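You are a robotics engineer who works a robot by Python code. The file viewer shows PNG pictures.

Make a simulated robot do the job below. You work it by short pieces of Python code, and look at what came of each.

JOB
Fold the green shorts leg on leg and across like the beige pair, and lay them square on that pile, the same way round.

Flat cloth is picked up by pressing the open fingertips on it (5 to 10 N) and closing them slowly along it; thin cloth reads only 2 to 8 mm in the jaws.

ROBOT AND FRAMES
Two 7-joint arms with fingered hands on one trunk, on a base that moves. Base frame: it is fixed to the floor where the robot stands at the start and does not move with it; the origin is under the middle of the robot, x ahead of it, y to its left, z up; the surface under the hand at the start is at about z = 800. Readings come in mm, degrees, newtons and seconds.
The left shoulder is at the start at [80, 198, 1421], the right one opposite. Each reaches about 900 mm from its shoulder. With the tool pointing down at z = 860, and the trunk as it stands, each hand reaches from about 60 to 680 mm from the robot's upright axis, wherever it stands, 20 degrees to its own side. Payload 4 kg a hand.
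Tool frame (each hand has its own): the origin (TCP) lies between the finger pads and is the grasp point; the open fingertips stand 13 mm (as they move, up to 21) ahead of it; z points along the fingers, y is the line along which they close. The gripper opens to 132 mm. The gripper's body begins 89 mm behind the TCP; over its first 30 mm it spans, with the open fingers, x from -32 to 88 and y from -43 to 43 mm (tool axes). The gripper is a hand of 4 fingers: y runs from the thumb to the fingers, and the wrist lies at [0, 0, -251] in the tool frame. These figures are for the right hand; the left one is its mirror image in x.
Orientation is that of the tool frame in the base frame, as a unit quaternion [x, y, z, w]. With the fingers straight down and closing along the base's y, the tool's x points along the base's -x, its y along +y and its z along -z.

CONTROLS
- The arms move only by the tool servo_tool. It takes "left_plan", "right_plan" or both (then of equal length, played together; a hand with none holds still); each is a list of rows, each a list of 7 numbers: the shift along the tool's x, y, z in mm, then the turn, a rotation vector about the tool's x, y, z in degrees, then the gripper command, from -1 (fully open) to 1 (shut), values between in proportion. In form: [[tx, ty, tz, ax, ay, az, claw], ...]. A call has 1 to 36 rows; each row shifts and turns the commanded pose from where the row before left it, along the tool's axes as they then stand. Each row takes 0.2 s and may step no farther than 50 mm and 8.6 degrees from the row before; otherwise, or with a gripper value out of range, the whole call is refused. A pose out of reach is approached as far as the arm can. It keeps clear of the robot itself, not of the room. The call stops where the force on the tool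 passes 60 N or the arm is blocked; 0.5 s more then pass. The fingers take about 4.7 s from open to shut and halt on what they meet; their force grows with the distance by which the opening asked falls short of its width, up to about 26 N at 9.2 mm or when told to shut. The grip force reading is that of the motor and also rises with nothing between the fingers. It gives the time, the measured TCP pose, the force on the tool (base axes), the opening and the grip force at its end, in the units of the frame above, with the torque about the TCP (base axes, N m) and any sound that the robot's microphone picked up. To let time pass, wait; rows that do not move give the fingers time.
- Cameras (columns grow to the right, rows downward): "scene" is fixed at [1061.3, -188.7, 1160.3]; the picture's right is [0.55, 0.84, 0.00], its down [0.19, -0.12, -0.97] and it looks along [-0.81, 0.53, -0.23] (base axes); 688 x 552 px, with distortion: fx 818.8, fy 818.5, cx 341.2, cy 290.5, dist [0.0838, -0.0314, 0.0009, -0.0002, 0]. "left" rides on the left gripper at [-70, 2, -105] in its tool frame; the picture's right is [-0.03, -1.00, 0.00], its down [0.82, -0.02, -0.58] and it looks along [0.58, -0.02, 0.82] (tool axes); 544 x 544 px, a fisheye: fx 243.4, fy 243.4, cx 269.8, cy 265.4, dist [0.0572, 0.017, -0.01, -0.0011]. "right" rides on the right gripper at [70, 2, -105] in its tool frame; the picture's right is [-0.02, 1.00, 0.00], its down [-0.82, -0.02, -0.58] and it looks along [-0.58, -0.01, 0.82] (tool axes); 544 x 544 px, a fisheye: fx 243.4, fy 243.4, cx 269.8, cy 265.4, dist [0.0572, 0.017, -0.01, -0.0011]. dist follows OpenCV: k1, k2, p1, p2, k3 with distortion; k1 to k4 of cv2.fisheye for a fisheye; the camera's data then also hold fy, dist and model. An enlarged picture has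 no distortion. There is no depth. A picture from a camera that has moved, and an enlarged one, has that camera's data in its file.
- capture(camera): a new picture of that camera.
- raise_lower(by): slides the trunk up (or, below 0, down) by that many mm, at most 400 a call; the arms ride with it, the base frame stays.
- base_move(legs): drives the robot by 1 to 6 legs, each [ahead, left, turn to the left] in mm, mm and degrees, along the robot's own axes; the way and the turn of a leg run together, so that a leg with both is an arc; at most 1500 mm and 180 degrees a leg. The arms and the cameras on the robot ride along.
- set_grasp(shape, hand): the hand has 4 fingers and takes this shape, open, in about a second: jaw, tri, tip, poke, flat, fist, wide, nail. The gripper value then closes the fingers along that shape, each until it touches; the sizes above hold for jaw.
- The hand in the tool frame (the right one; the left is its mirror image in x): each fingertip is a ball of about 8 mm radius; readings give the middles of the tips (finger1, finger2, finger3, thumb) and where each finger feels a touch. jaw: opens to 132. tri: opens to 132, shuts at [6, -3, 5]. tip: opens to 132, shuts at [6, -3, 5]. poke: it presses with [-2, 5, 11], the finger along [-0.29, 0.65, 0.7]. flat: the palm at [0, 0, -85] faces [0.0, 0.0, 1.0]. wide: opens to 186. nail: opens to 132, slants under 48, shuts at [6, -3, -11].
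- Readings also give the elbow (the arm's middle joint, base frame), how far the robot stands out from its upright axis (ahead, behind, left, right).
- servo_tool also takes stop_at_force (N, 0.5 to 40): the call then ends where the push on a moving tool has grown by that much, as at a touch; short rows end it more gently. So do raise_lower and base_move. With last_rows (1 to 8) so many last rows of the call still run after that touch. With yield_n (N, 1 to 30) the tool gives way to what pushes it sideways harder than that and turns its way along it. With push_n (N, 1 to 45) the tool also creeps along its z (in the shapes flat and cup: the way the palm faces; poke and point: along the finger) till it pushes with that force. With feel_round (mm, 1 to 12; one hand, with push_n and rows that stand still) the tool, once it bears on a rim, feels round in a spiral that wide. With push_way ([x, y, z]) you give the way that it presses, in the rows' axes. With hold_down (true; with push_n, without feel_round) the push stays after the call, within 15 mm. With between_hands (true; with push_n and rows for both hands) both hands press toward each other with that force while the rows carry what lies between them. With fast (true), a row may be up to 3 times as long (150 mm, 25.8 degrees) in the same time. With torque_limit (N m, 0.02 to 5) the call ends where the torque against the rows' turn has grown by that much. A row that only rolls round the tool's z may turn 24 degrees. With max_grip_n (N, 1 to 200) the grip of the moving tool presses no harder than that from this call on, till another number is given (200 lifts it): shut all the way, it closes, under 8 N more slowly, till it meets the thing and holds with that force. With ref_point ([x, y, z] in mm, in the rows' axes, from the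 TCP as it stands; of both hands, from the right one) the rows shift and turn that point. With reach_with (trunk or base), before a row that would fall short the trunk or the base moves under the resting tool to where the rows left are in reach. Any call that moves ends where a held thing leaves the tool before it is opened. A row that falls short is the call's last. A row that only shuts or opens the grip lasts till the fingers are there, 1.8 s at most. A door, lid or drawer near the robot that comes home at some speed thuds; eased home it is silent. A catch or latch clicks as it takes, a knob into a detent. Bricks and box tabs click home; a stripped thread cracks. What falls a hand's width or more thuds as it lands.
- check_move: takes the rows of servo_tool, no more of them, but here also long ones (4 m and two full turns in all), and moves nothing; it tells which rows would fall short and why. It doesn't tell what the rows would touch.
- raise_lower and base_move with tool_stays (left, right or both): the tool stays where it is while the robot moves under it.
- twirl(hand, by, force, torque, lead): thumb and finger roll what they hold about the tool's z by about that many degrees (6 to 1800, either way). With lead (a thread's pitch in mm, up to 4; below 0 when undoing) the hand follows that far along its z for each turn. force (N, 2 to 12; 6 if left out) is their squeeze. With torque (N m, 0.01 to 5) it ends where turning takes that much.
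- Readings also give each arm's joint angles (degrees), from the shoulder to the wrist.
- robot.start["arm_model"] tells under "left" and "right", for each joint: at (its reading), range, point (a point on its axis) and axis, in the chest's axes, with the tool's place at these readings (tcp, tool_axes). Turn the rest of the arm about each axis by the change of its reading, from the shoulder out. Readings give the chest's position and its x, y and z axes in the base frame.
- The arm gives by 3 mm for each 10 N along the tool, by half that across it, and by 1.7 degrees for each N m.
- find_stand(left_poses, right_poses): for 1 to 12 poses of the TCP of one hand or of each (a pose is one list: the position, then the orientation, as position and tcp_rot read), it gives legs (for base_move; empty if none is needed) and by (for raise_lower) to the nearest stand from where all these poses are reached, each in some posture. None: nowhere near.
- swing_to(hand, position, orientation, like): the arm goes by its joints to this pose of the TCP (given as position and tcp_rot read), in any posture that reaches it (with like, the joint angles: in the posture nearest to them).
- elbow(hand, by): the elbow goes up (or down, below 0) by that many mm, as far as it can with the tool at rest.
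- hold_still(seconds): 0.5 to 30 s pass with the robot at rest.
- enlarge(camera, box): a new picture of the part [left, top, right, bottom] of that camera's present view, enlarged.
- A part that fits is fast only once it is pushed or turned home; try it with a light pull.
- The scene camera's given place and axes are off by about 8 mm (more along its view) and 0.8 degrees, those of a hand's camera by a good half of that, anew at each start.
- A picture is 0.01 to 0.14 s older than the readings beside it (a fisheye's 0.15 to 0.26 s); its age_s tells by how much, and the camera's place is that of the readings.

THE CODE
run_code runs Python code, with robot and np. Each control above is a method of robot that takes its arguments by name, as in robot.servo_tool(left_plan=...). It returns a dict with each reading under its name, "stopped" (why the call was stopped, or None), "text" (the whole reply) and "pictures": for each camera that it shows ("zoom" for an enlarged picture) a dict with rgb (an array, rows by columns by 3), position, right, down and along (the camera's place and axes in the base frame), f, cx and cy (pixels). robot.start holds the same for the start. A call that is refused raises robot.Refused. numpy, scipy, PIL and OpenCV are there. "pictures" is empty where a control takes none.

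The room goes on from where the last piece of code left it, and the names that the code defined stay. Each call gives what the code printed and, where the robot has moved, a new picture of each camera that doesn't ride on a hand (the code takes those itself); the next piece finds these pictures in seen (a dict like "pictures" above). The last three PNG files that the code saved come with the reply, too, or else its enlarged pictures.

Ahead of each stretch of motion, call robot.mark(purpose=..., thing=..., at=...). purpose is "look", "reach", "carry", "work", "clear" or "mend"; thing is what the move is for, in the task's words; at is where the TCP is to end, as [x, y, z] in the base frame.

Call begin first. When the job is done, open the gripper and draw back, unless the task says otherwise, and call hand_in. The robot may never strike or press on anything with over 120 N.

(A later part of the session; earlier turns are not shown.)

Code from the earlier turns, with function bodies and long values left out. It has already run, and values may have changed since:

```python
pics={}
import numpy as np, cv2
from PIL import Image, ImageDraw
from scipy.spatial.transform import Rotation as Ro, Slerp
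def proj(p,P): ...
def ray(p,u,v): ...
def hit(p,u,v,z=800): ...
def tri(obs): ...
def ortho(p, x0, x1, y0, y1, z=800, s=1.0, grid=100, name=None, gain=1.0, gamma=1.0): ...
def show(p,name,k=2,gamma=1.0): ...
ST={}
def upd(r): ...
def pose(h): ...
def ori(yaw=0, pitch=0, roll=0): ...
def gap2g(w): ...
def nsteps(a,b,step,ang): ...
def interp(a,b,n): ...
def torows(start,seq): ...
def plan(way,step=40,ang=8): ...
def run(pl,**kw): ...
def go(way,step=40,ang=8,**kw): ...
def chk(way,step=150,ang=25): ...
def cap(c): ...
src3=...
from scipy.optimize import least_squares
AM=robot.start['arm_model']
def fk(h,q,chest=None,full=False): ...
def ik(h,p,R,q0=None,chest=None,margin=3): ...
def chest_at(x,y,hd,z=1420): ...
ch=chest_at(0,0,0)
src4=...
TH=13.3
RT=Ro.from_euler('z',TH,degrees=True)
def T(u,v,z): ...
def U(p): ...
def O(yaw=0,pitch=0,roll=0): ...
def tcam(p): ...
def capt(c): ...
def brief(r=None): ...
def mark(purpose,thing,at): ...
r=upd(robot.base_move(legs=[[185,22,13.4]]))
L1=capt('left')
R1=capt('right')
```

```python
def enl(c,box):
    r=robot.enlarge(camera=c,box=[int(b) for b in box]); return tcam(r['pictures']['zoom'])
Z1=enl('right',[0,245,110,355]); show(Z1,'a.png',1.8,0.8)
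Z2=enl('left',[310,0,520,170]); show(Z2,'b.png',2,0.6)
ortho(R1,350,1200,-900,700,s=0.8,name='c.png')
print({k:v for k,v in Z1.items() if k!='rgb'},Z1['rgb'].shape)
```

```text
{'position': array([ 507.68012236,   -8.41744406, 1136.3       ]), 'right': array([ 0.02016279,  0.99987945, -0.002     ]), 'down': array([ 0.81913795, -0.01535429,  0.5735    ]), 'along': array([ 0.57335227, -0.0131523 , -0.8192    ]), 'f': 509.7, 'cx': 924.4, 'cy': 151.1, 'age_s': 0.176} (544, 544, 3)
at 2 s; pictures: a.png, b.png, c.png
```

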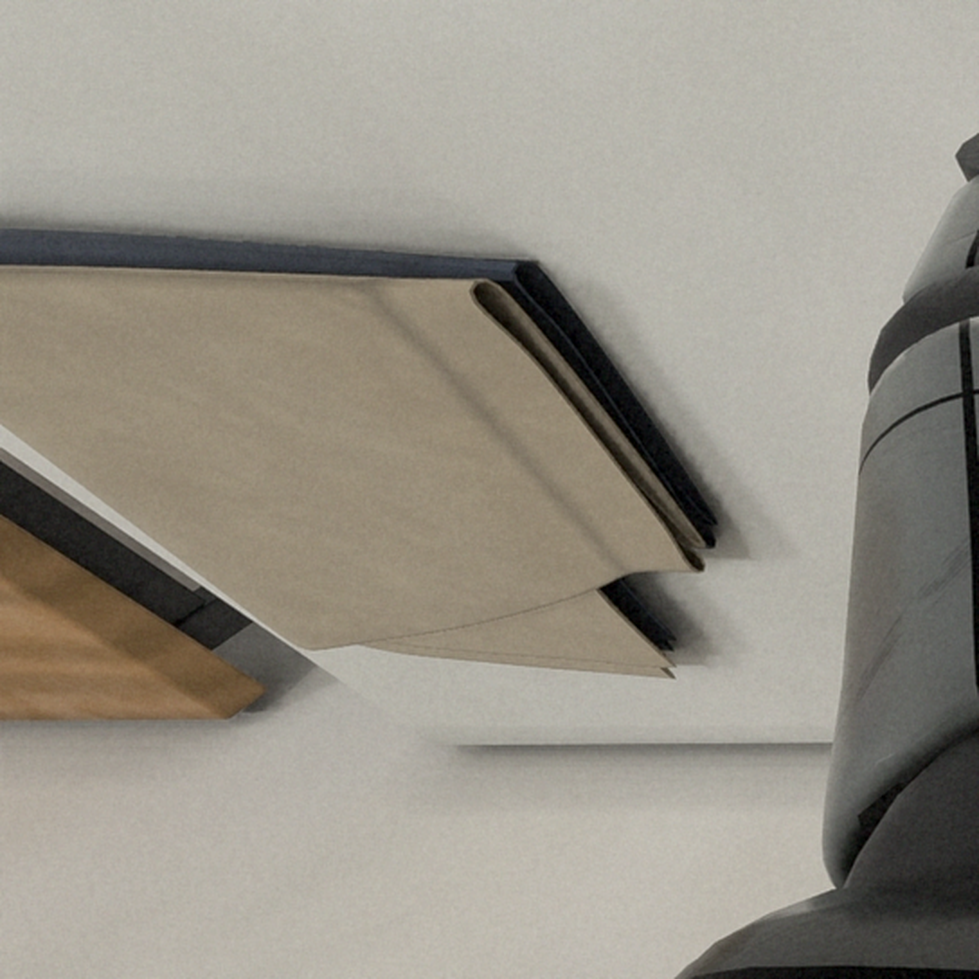

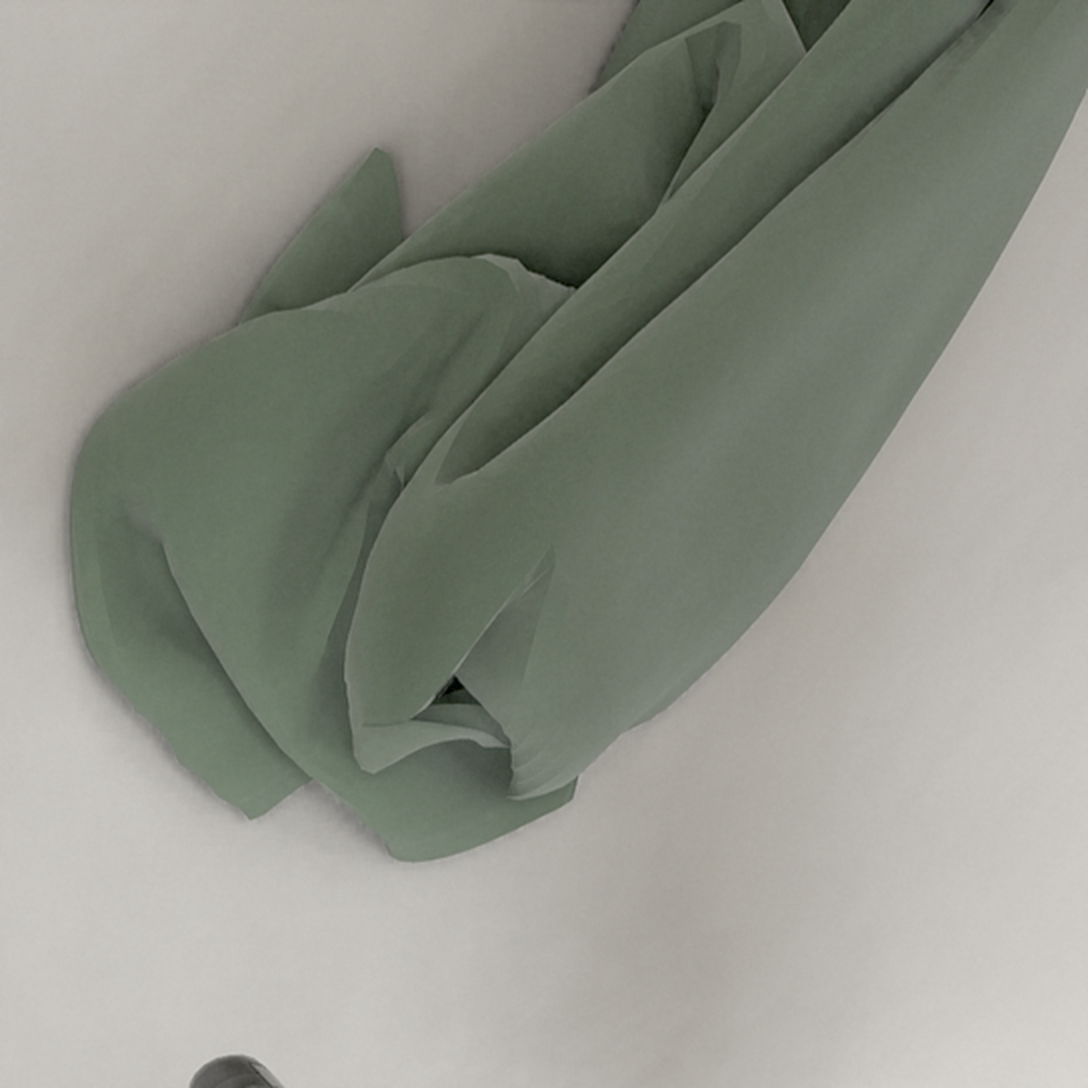

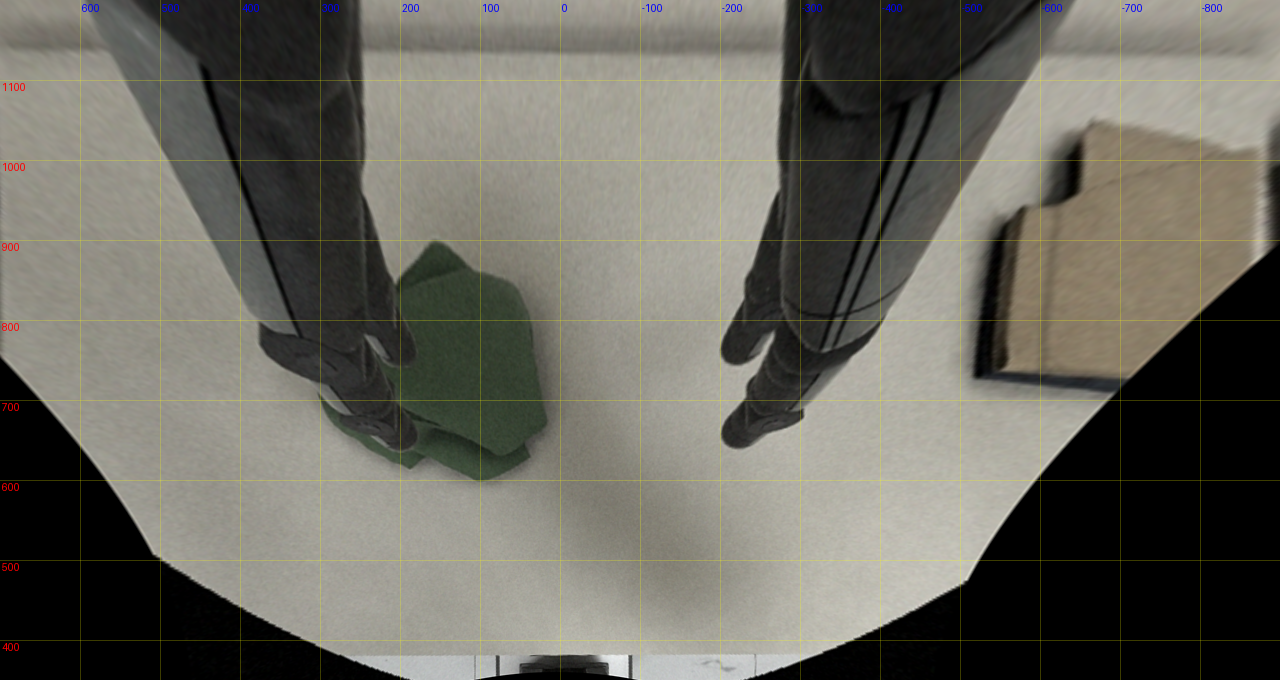

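```python
Z3=enl('right',[30,255,80,305]); show(Z3,'a.png',1.8,0.6)
Z4=enl('right',[35,303,85,353]); show(Z4,'b.png',1.8,0.6)
Z5=enl('right',[0,225,130,355]); 
ortho(Z5,600,1100,-900,-400,z=830,s=2,grid=50,name='c.png')
```

```text
at 2 s; pictures: a.png, b.png, c.png
```

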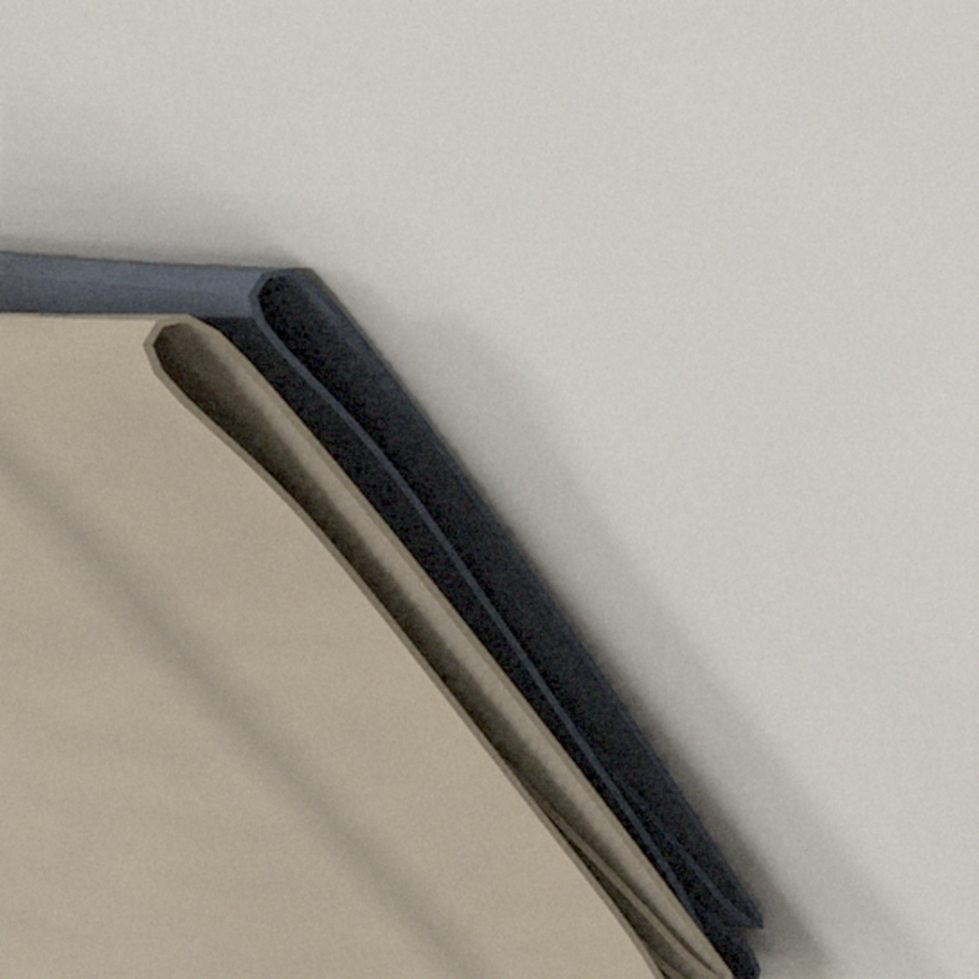

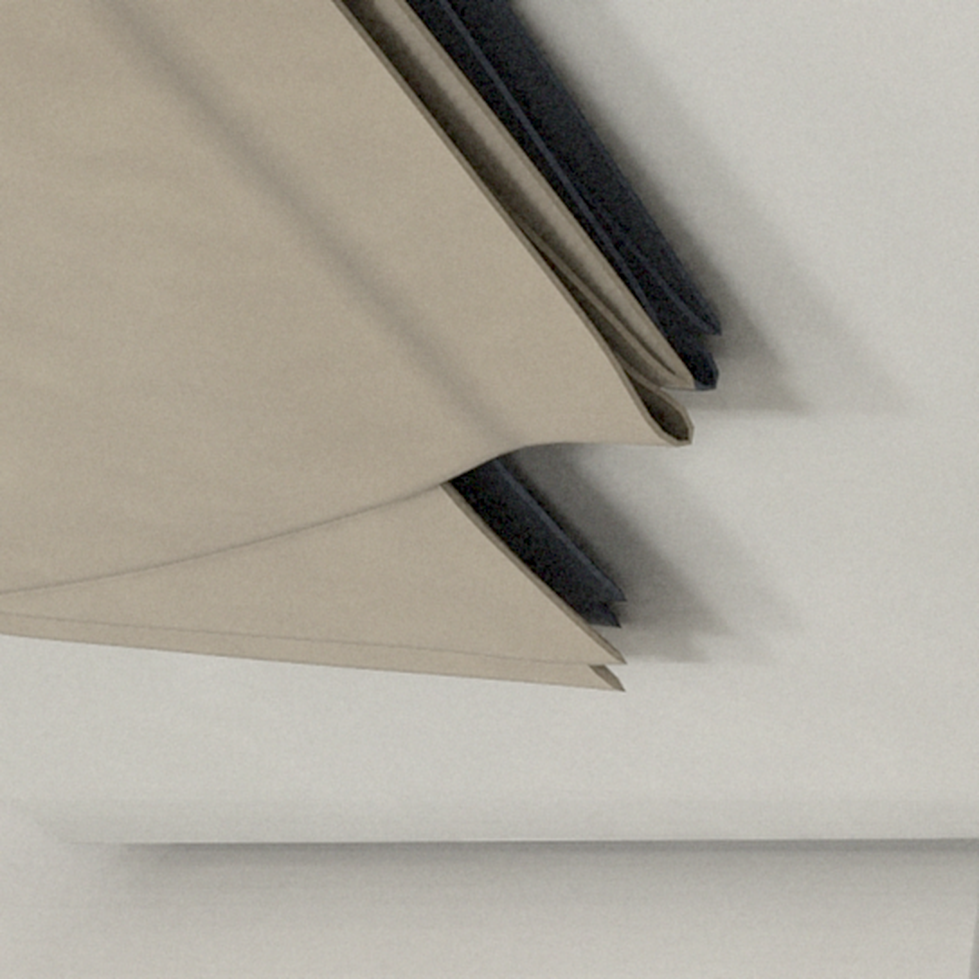

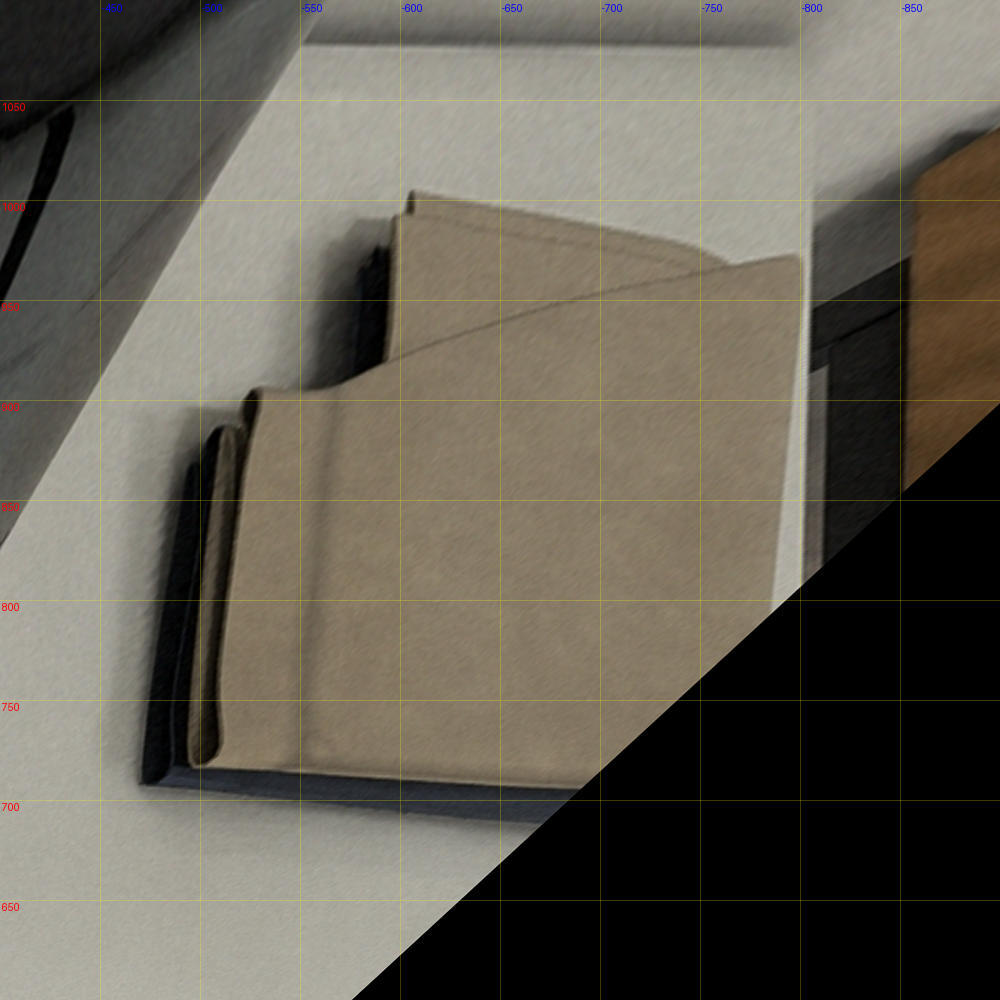

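```python
Z6=enl('left',[400,20,500,150]); show(Z6,'a.png',2,0.6)
Z7=enl('right',[280,170,450,340]); show(Z7,'b.png',2,0.6)
Z8=enl('scene',[400,380,688,552]); show(Z8,'c.png',1.8,0.7)
```

```text
at 2 s; pictures: a.png, b.png, c.png
```

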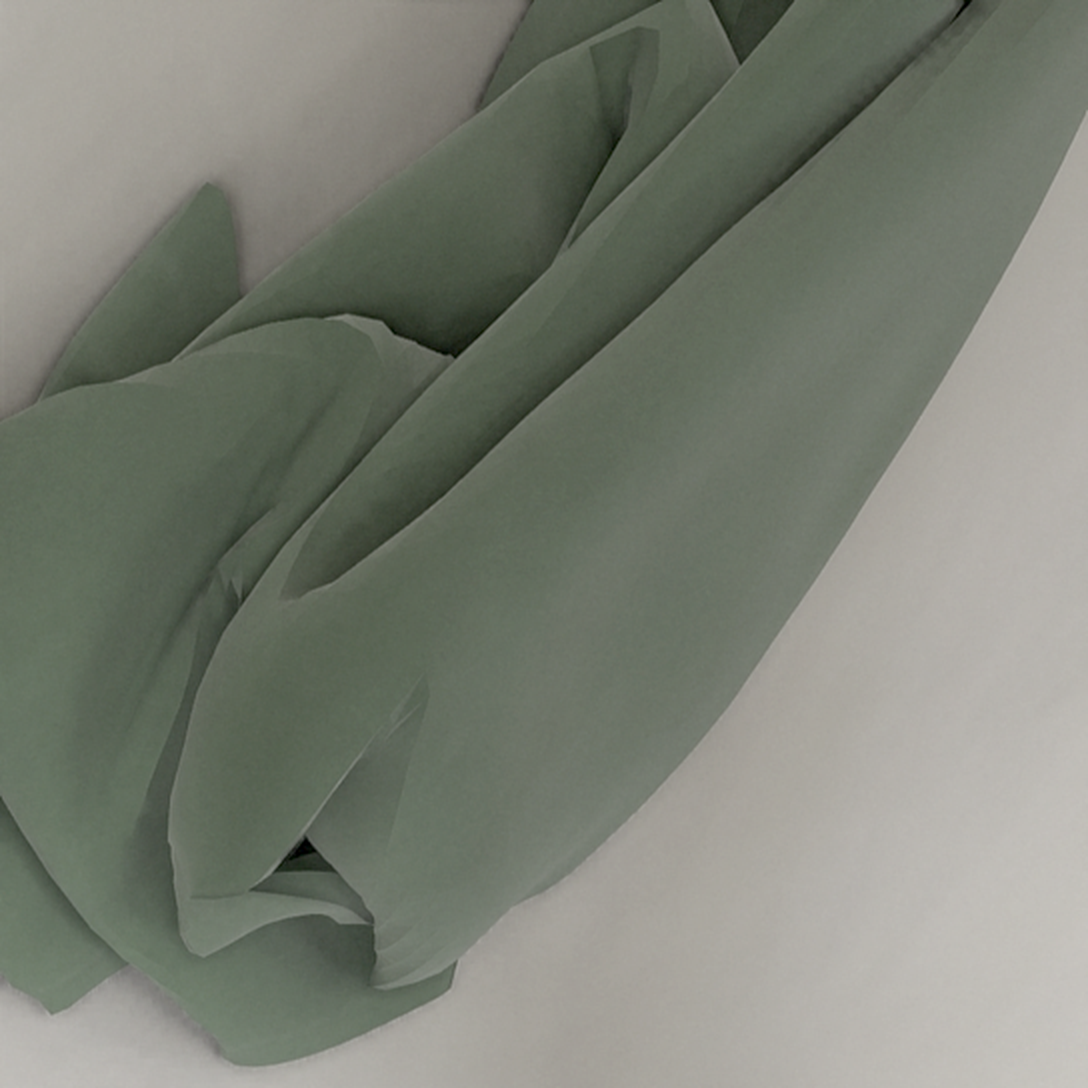

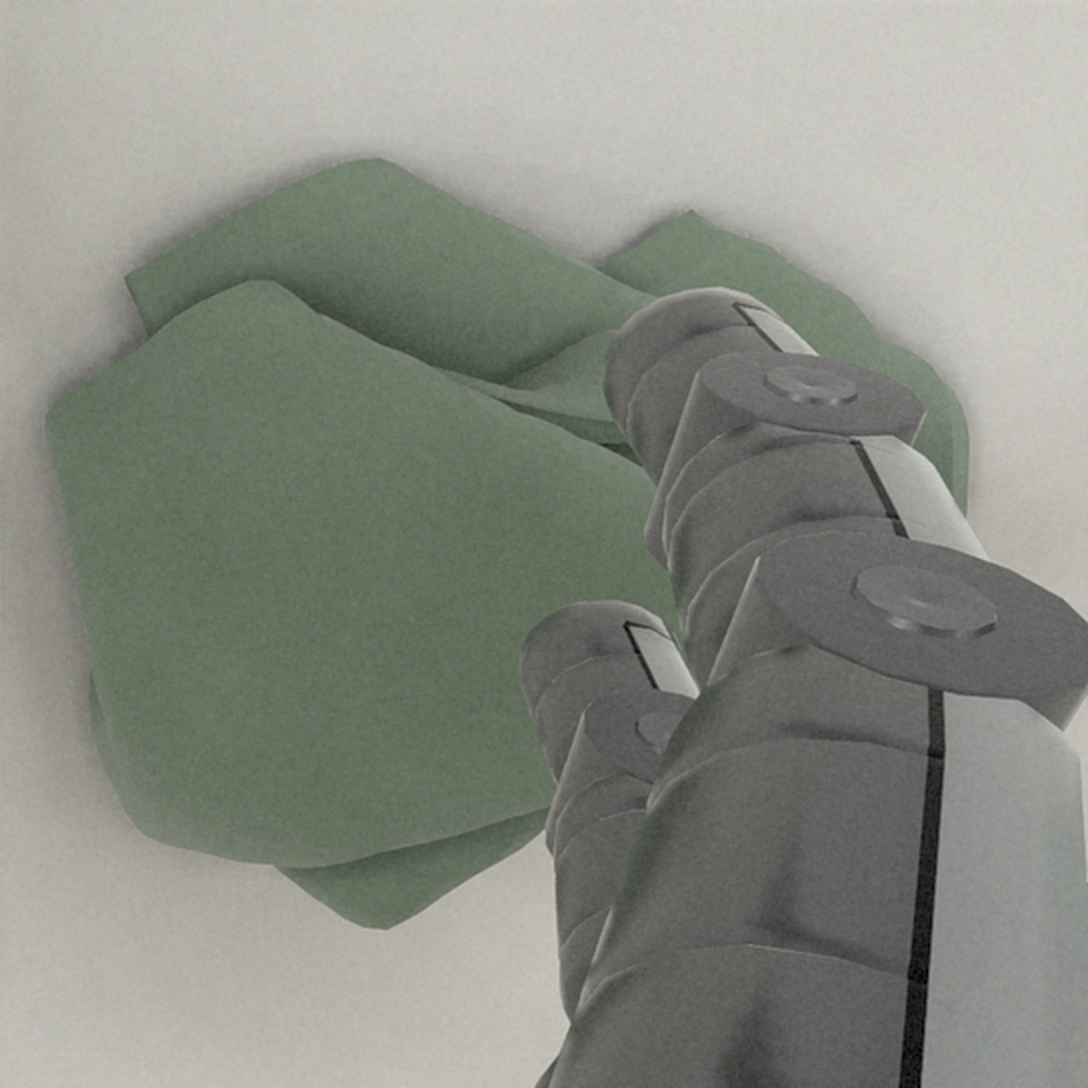

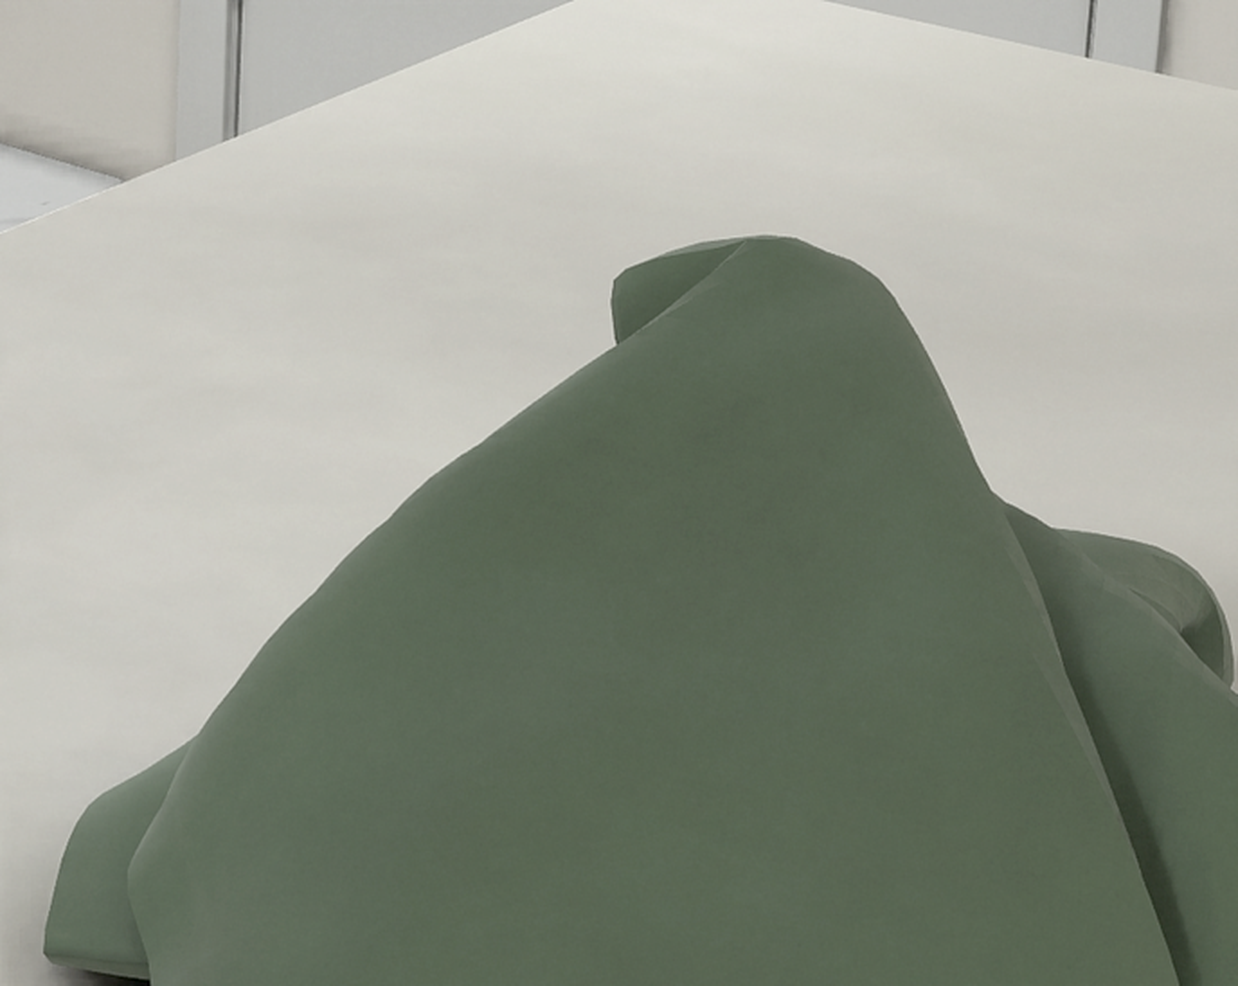

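```python
tg=T(760,200,1040)
mark('reach','green shorts',tg)
go({'left':[(tg,O(0,15),-1)]})
L2=capt('left'); show(L2,'a.png',2,0.7)
def box_of(p,pts,pad=10):
    uv=proj(p,np.array(pts,float)); lo=uv.min(0)-pad; hi=uv.max(0)+pad
    return [max(0,lo[0]),max(0,lo[1]),min(p['rgb'].shape[1],hi[0]),min(p['rgb'].shape[0],hi[1])]
b=box_of(L2,[[590,20,810],[590,340,810],[900,20,810],[900,340,810]],0); print(b)
Z9=enl('left',b); show(Z9,'b.png',2,0.6)
```

```text
left uvz [ 757.2  199.1 1041.7] z [ 0.26  0.   -0.97] y [0. 1. 0.] F [1.3 0.7 0. ] gap 131.9 gf 0.0 q [  -0.  -10.   67.   58.   43. -124.  133.] elb [ 397.  199. 1191.]
right uvz [ 575.8  -10.3 1032.2] z [-0. -0. -1.] y [-0.  1. -0.] F [-0.4  1.5  0.8] gap 131.9 gf 0.0 q [-31. -35.  88.  58. 122. 145.  64.] elb [ 320. -165. 1208.]
t 4.8 base uv [189.  -4.] hd 0.2 chest z 1417.3
[np.float64(173.12770677719064), np.float64(109.16574242953399), np.float64(394.8078167397737), np.float64(308.7060232206194)]
at 5 s; pictures: scene, a.png, b.png
```

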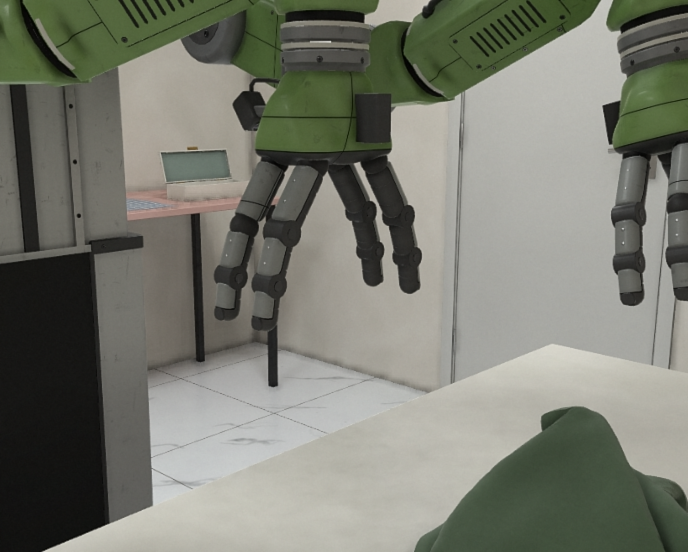

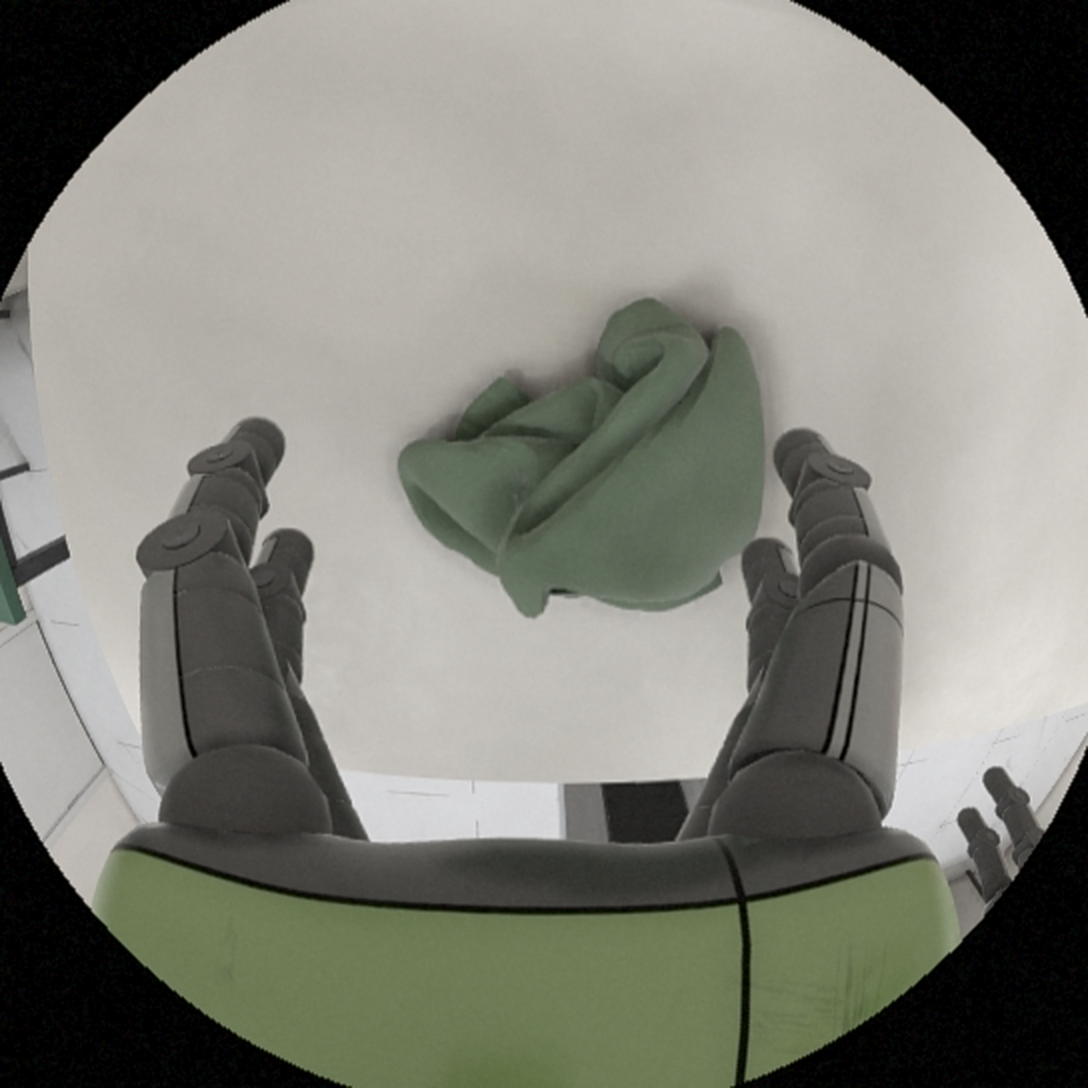

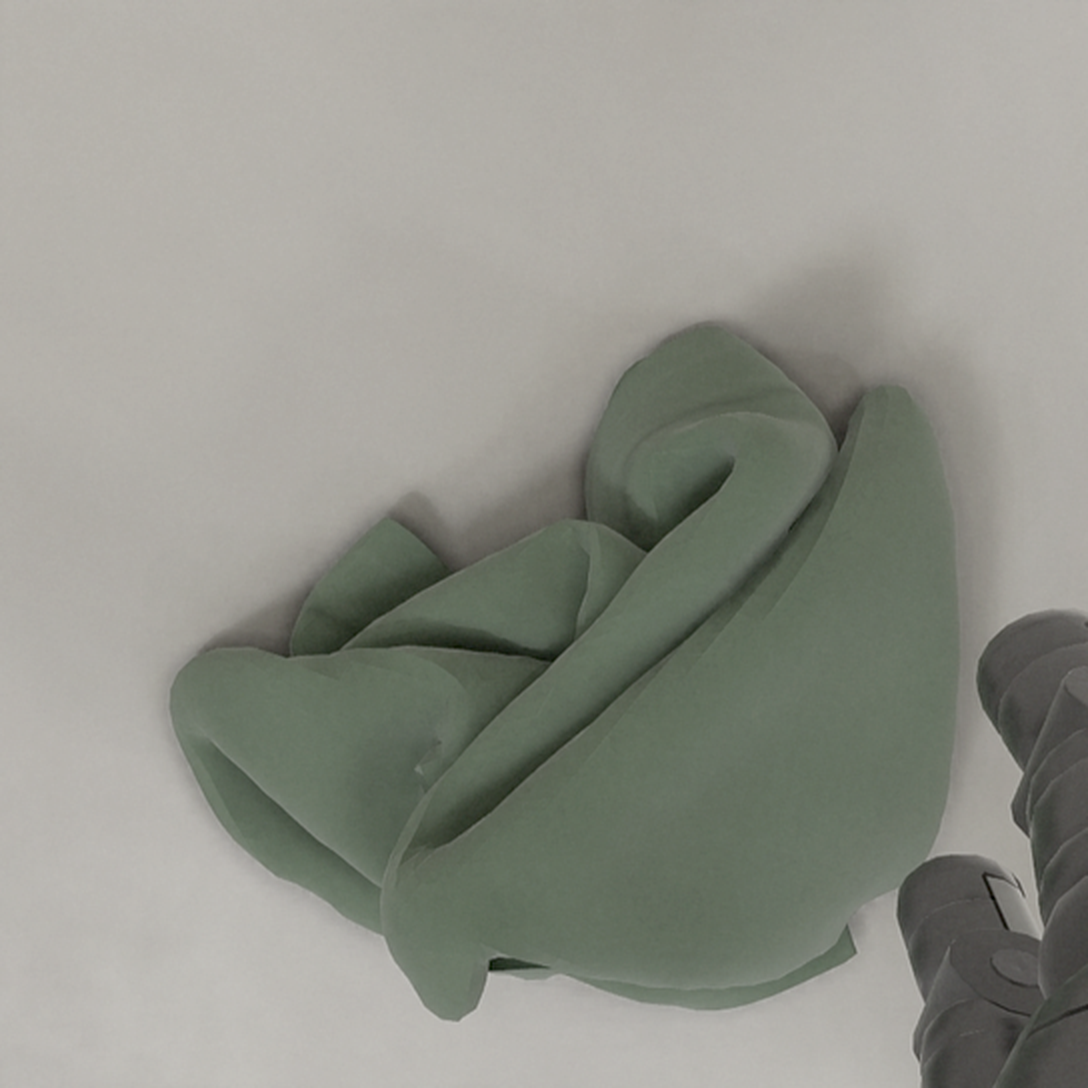

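```python
def enh(p,name,k=2,lo=1,hi=99.5,sig=1.0):
    g=p['rgb'].astype(np.float32); g=cv2.GaussianBlur(g,(0,0),sig)
    m=(g[...,1]-g[...,0]>0.08*g[...,1])
    y=g.mean(2); a,b=np.percentile(y[m],[lo,hi]) if m.sum()>100 else (0,255)
    o=np.clip((g-a*0.8)/(b*1.1-a*0.8),0,1)*255
    Image.fromarray(o.astype(np.uint8)).resize((int(o.shape[1]*k),int(o.shape[0]*k)),Image.LANCZOS).save(name)
Za=enl('left',[195,185,305,295]); enh(Za,'a.png')
Zb=enl('left',[285,140,395,250]); enh(Zb,'b.png')
R2=capt('right')
Zc=enl('right',[285,170,395,280]); enh(Zc,'c.png')
print('peak flap',tri([(Z9,450/2,1018/2),(Z6,200/2,955/2),(Z8,615/1.8,285/1.8)]))
print('corner1',tri([(Z9,390/2,518/2),(Z6,208/2,183/2)]))
print('corner3',tri([(Z9,856/2,953/2),(Z7,125/2,277/2),(Z8,45/1.8,955/1.8)]))
print('corner2',tri([(Z6,50/2,1013/2),(Z7,692/2,211/2)]))
```

```text
peak flap (array([633.6819731 , 201.7749935 , 883.05955307]), [0.6, 6.3, 6.9])
corner1 (array([782.63671255, 226.65339773, 810.58217931]), [1.1, 1.1])
corner3 (array([624.63198388,  37.23777773, 799.96437096]), [6.4, 4.8, 4.5])
corner2 (array([613.03080745, 191.29707339, 797.22570767]), [2.3, 2.3])
at 5 s; pictures: a.png, b.png, c.png
```

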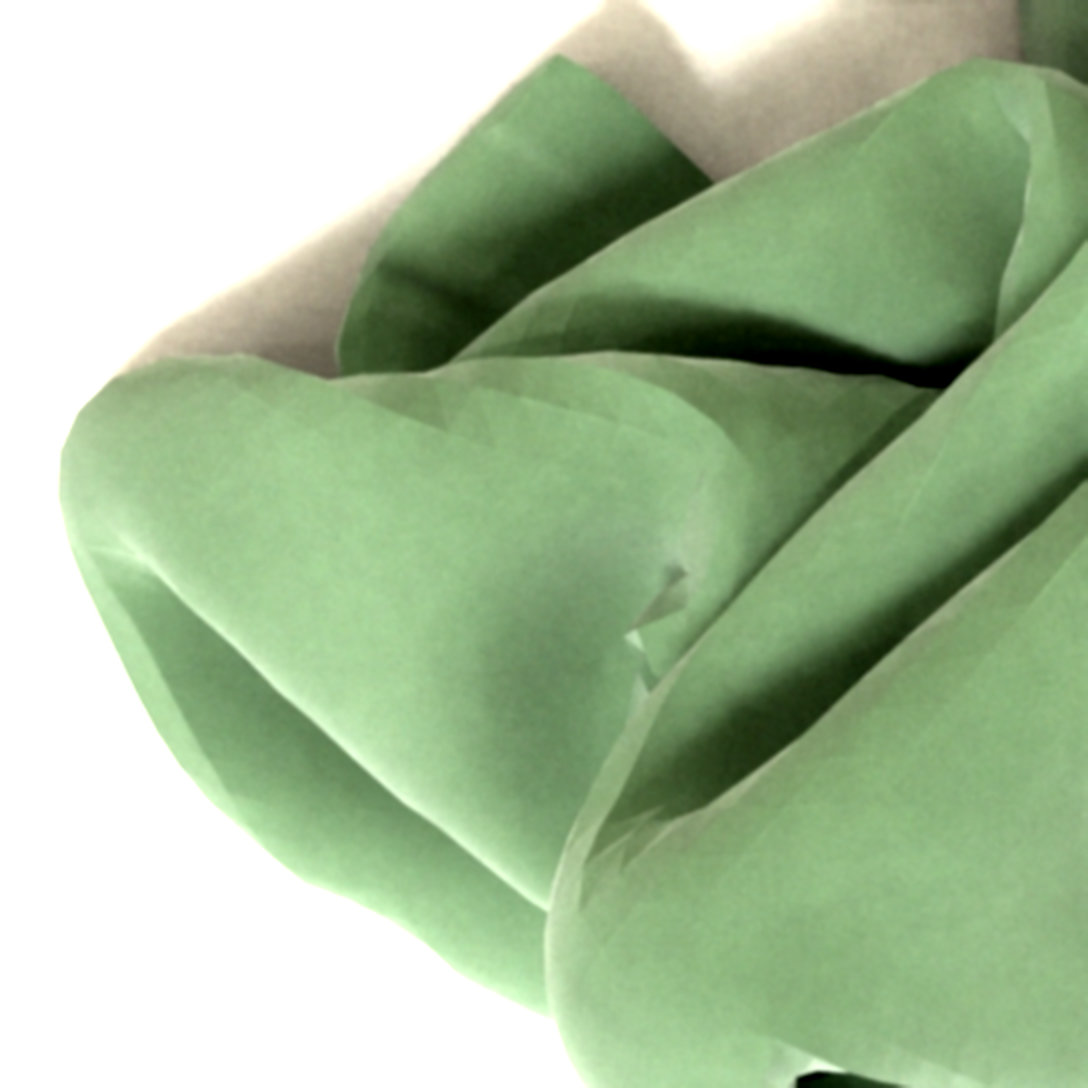

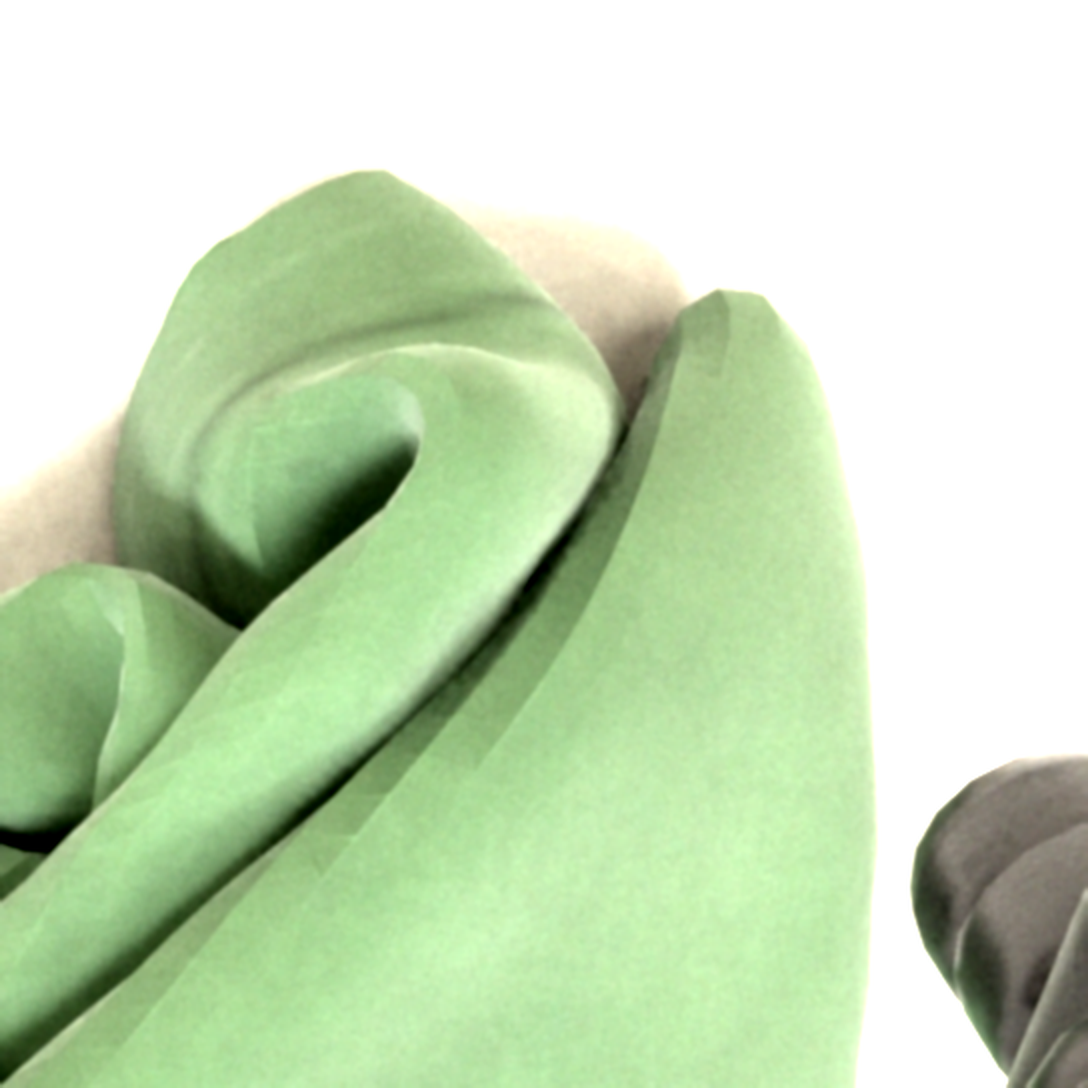

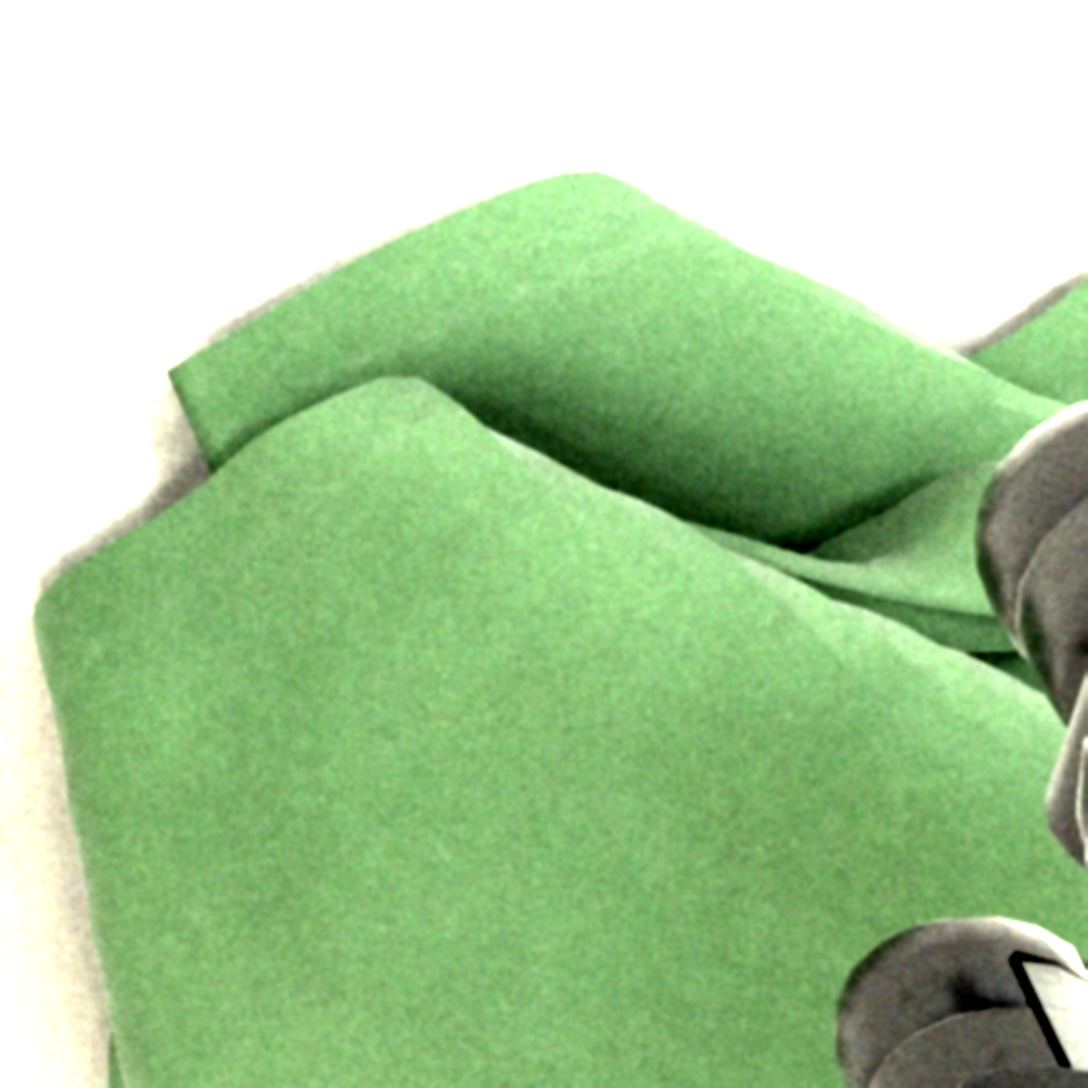

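```python
for nm,(a,b) in dict(corner=(555,55),waist=(715,185),seam=(378,268),side=(338,360),seam2=(480,315)).items():
    print(nm,hit(Za,a/2,b/2,808).round())
print('midfold tip',tri([(Z9,572/2,520/2),(Z6,555/2,55/2)]))
print('far loop',tri([(Z9,710/2,323/2),(Z7,385/2,928/2)]))
print('left fold tip',tri([(Z9,172/2,700/2),(Z2,75/2,480/2)]))
ortho(Z9,580,920,0,340,z=808,s=3,grid=20,name='a.png',gain=1.5)
for yaw in (30,40,-131):
    print(yaw,ik('left',T(760,232,812),O(yaw,0)))
```

```text
corner [782. 228. 808.]
waist [764. 204. 808.]
seam [751. 255. 808.]
side [737. 261. 808.]
seam2 [744. 239. 808.]
midfold tip (array([785.41043026, 169.00010707, 836.19609809]), [2.4, 2.4])
far loop (array([837.98283885, 133.09728902, 852.60774047]), [0.8, 0.8])
left fold tip (array([716.72384456, 305.69265419, 805.13302888]), [0.0, 0.0])
30 (array([  4.,  21.,  41.,   5.,  23., -80., 139.]), 0.0, 0.0)
40 (array([  4.,  21.,  41.,   6.,  23., -80., 149.]), 0.0, 0.0)
-131 (array([  4.,  22.,  19.,  37.,  28., -94., -17.]), 0.0, 0.0)
at 5 s; pictures: a.png
```

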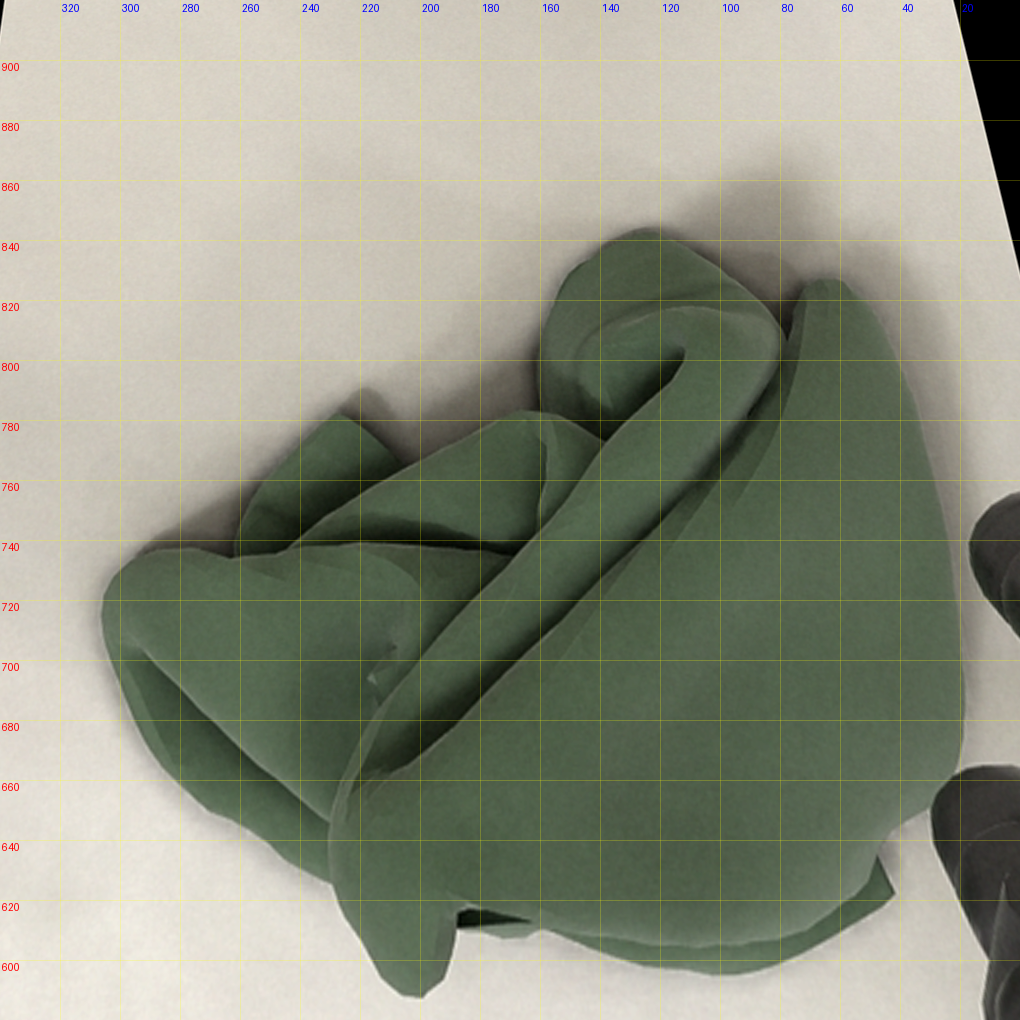

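```python
tg=T(780,238,885)
mark('reach','green shorts',tg)
go({'left':[(tg,O(50,0),gap2g(44))]},step=25,ang=6)
print(ST['left_fingertips'])
L3=capt('left'); show(L3,'a.png',2,0.7)
Zd=enl('left',[170,120,370,320]); enh(Zd,'b.png')
```

```text
left uvz [780.3 237.6 885.4] z [ 0. -0. -1.] y [-0.76  0.64 -0.  ] F [-0.4 -0.  -0.2] gap 44.4 gf 0.1 q [   4.   17.   41.   27.   32. -103.  168.] elb [ 477.  215. 1199.]
right uvz [ 575.3  -10.  1032.3] z [-0. -0. -1.] y [-0.  1. -0.] F [-0.9  2.1 -0.4] gap 131.9 gf 0.1 q [-31. -35.  88.  58. 122. 145.  64.] elb [ 319. -166. 1208.]
t 7.2 base uv [189.  -4.] hd 0.2 chest z 1417.3
[[-18.5, 30.2, 4.1], [17.2, 30.4, 5.1], [18.2, -29.9, 5.5], [-18.4, -30.1, 5.5]]
at 7 s; pictures: scene, a.png, b.png
```

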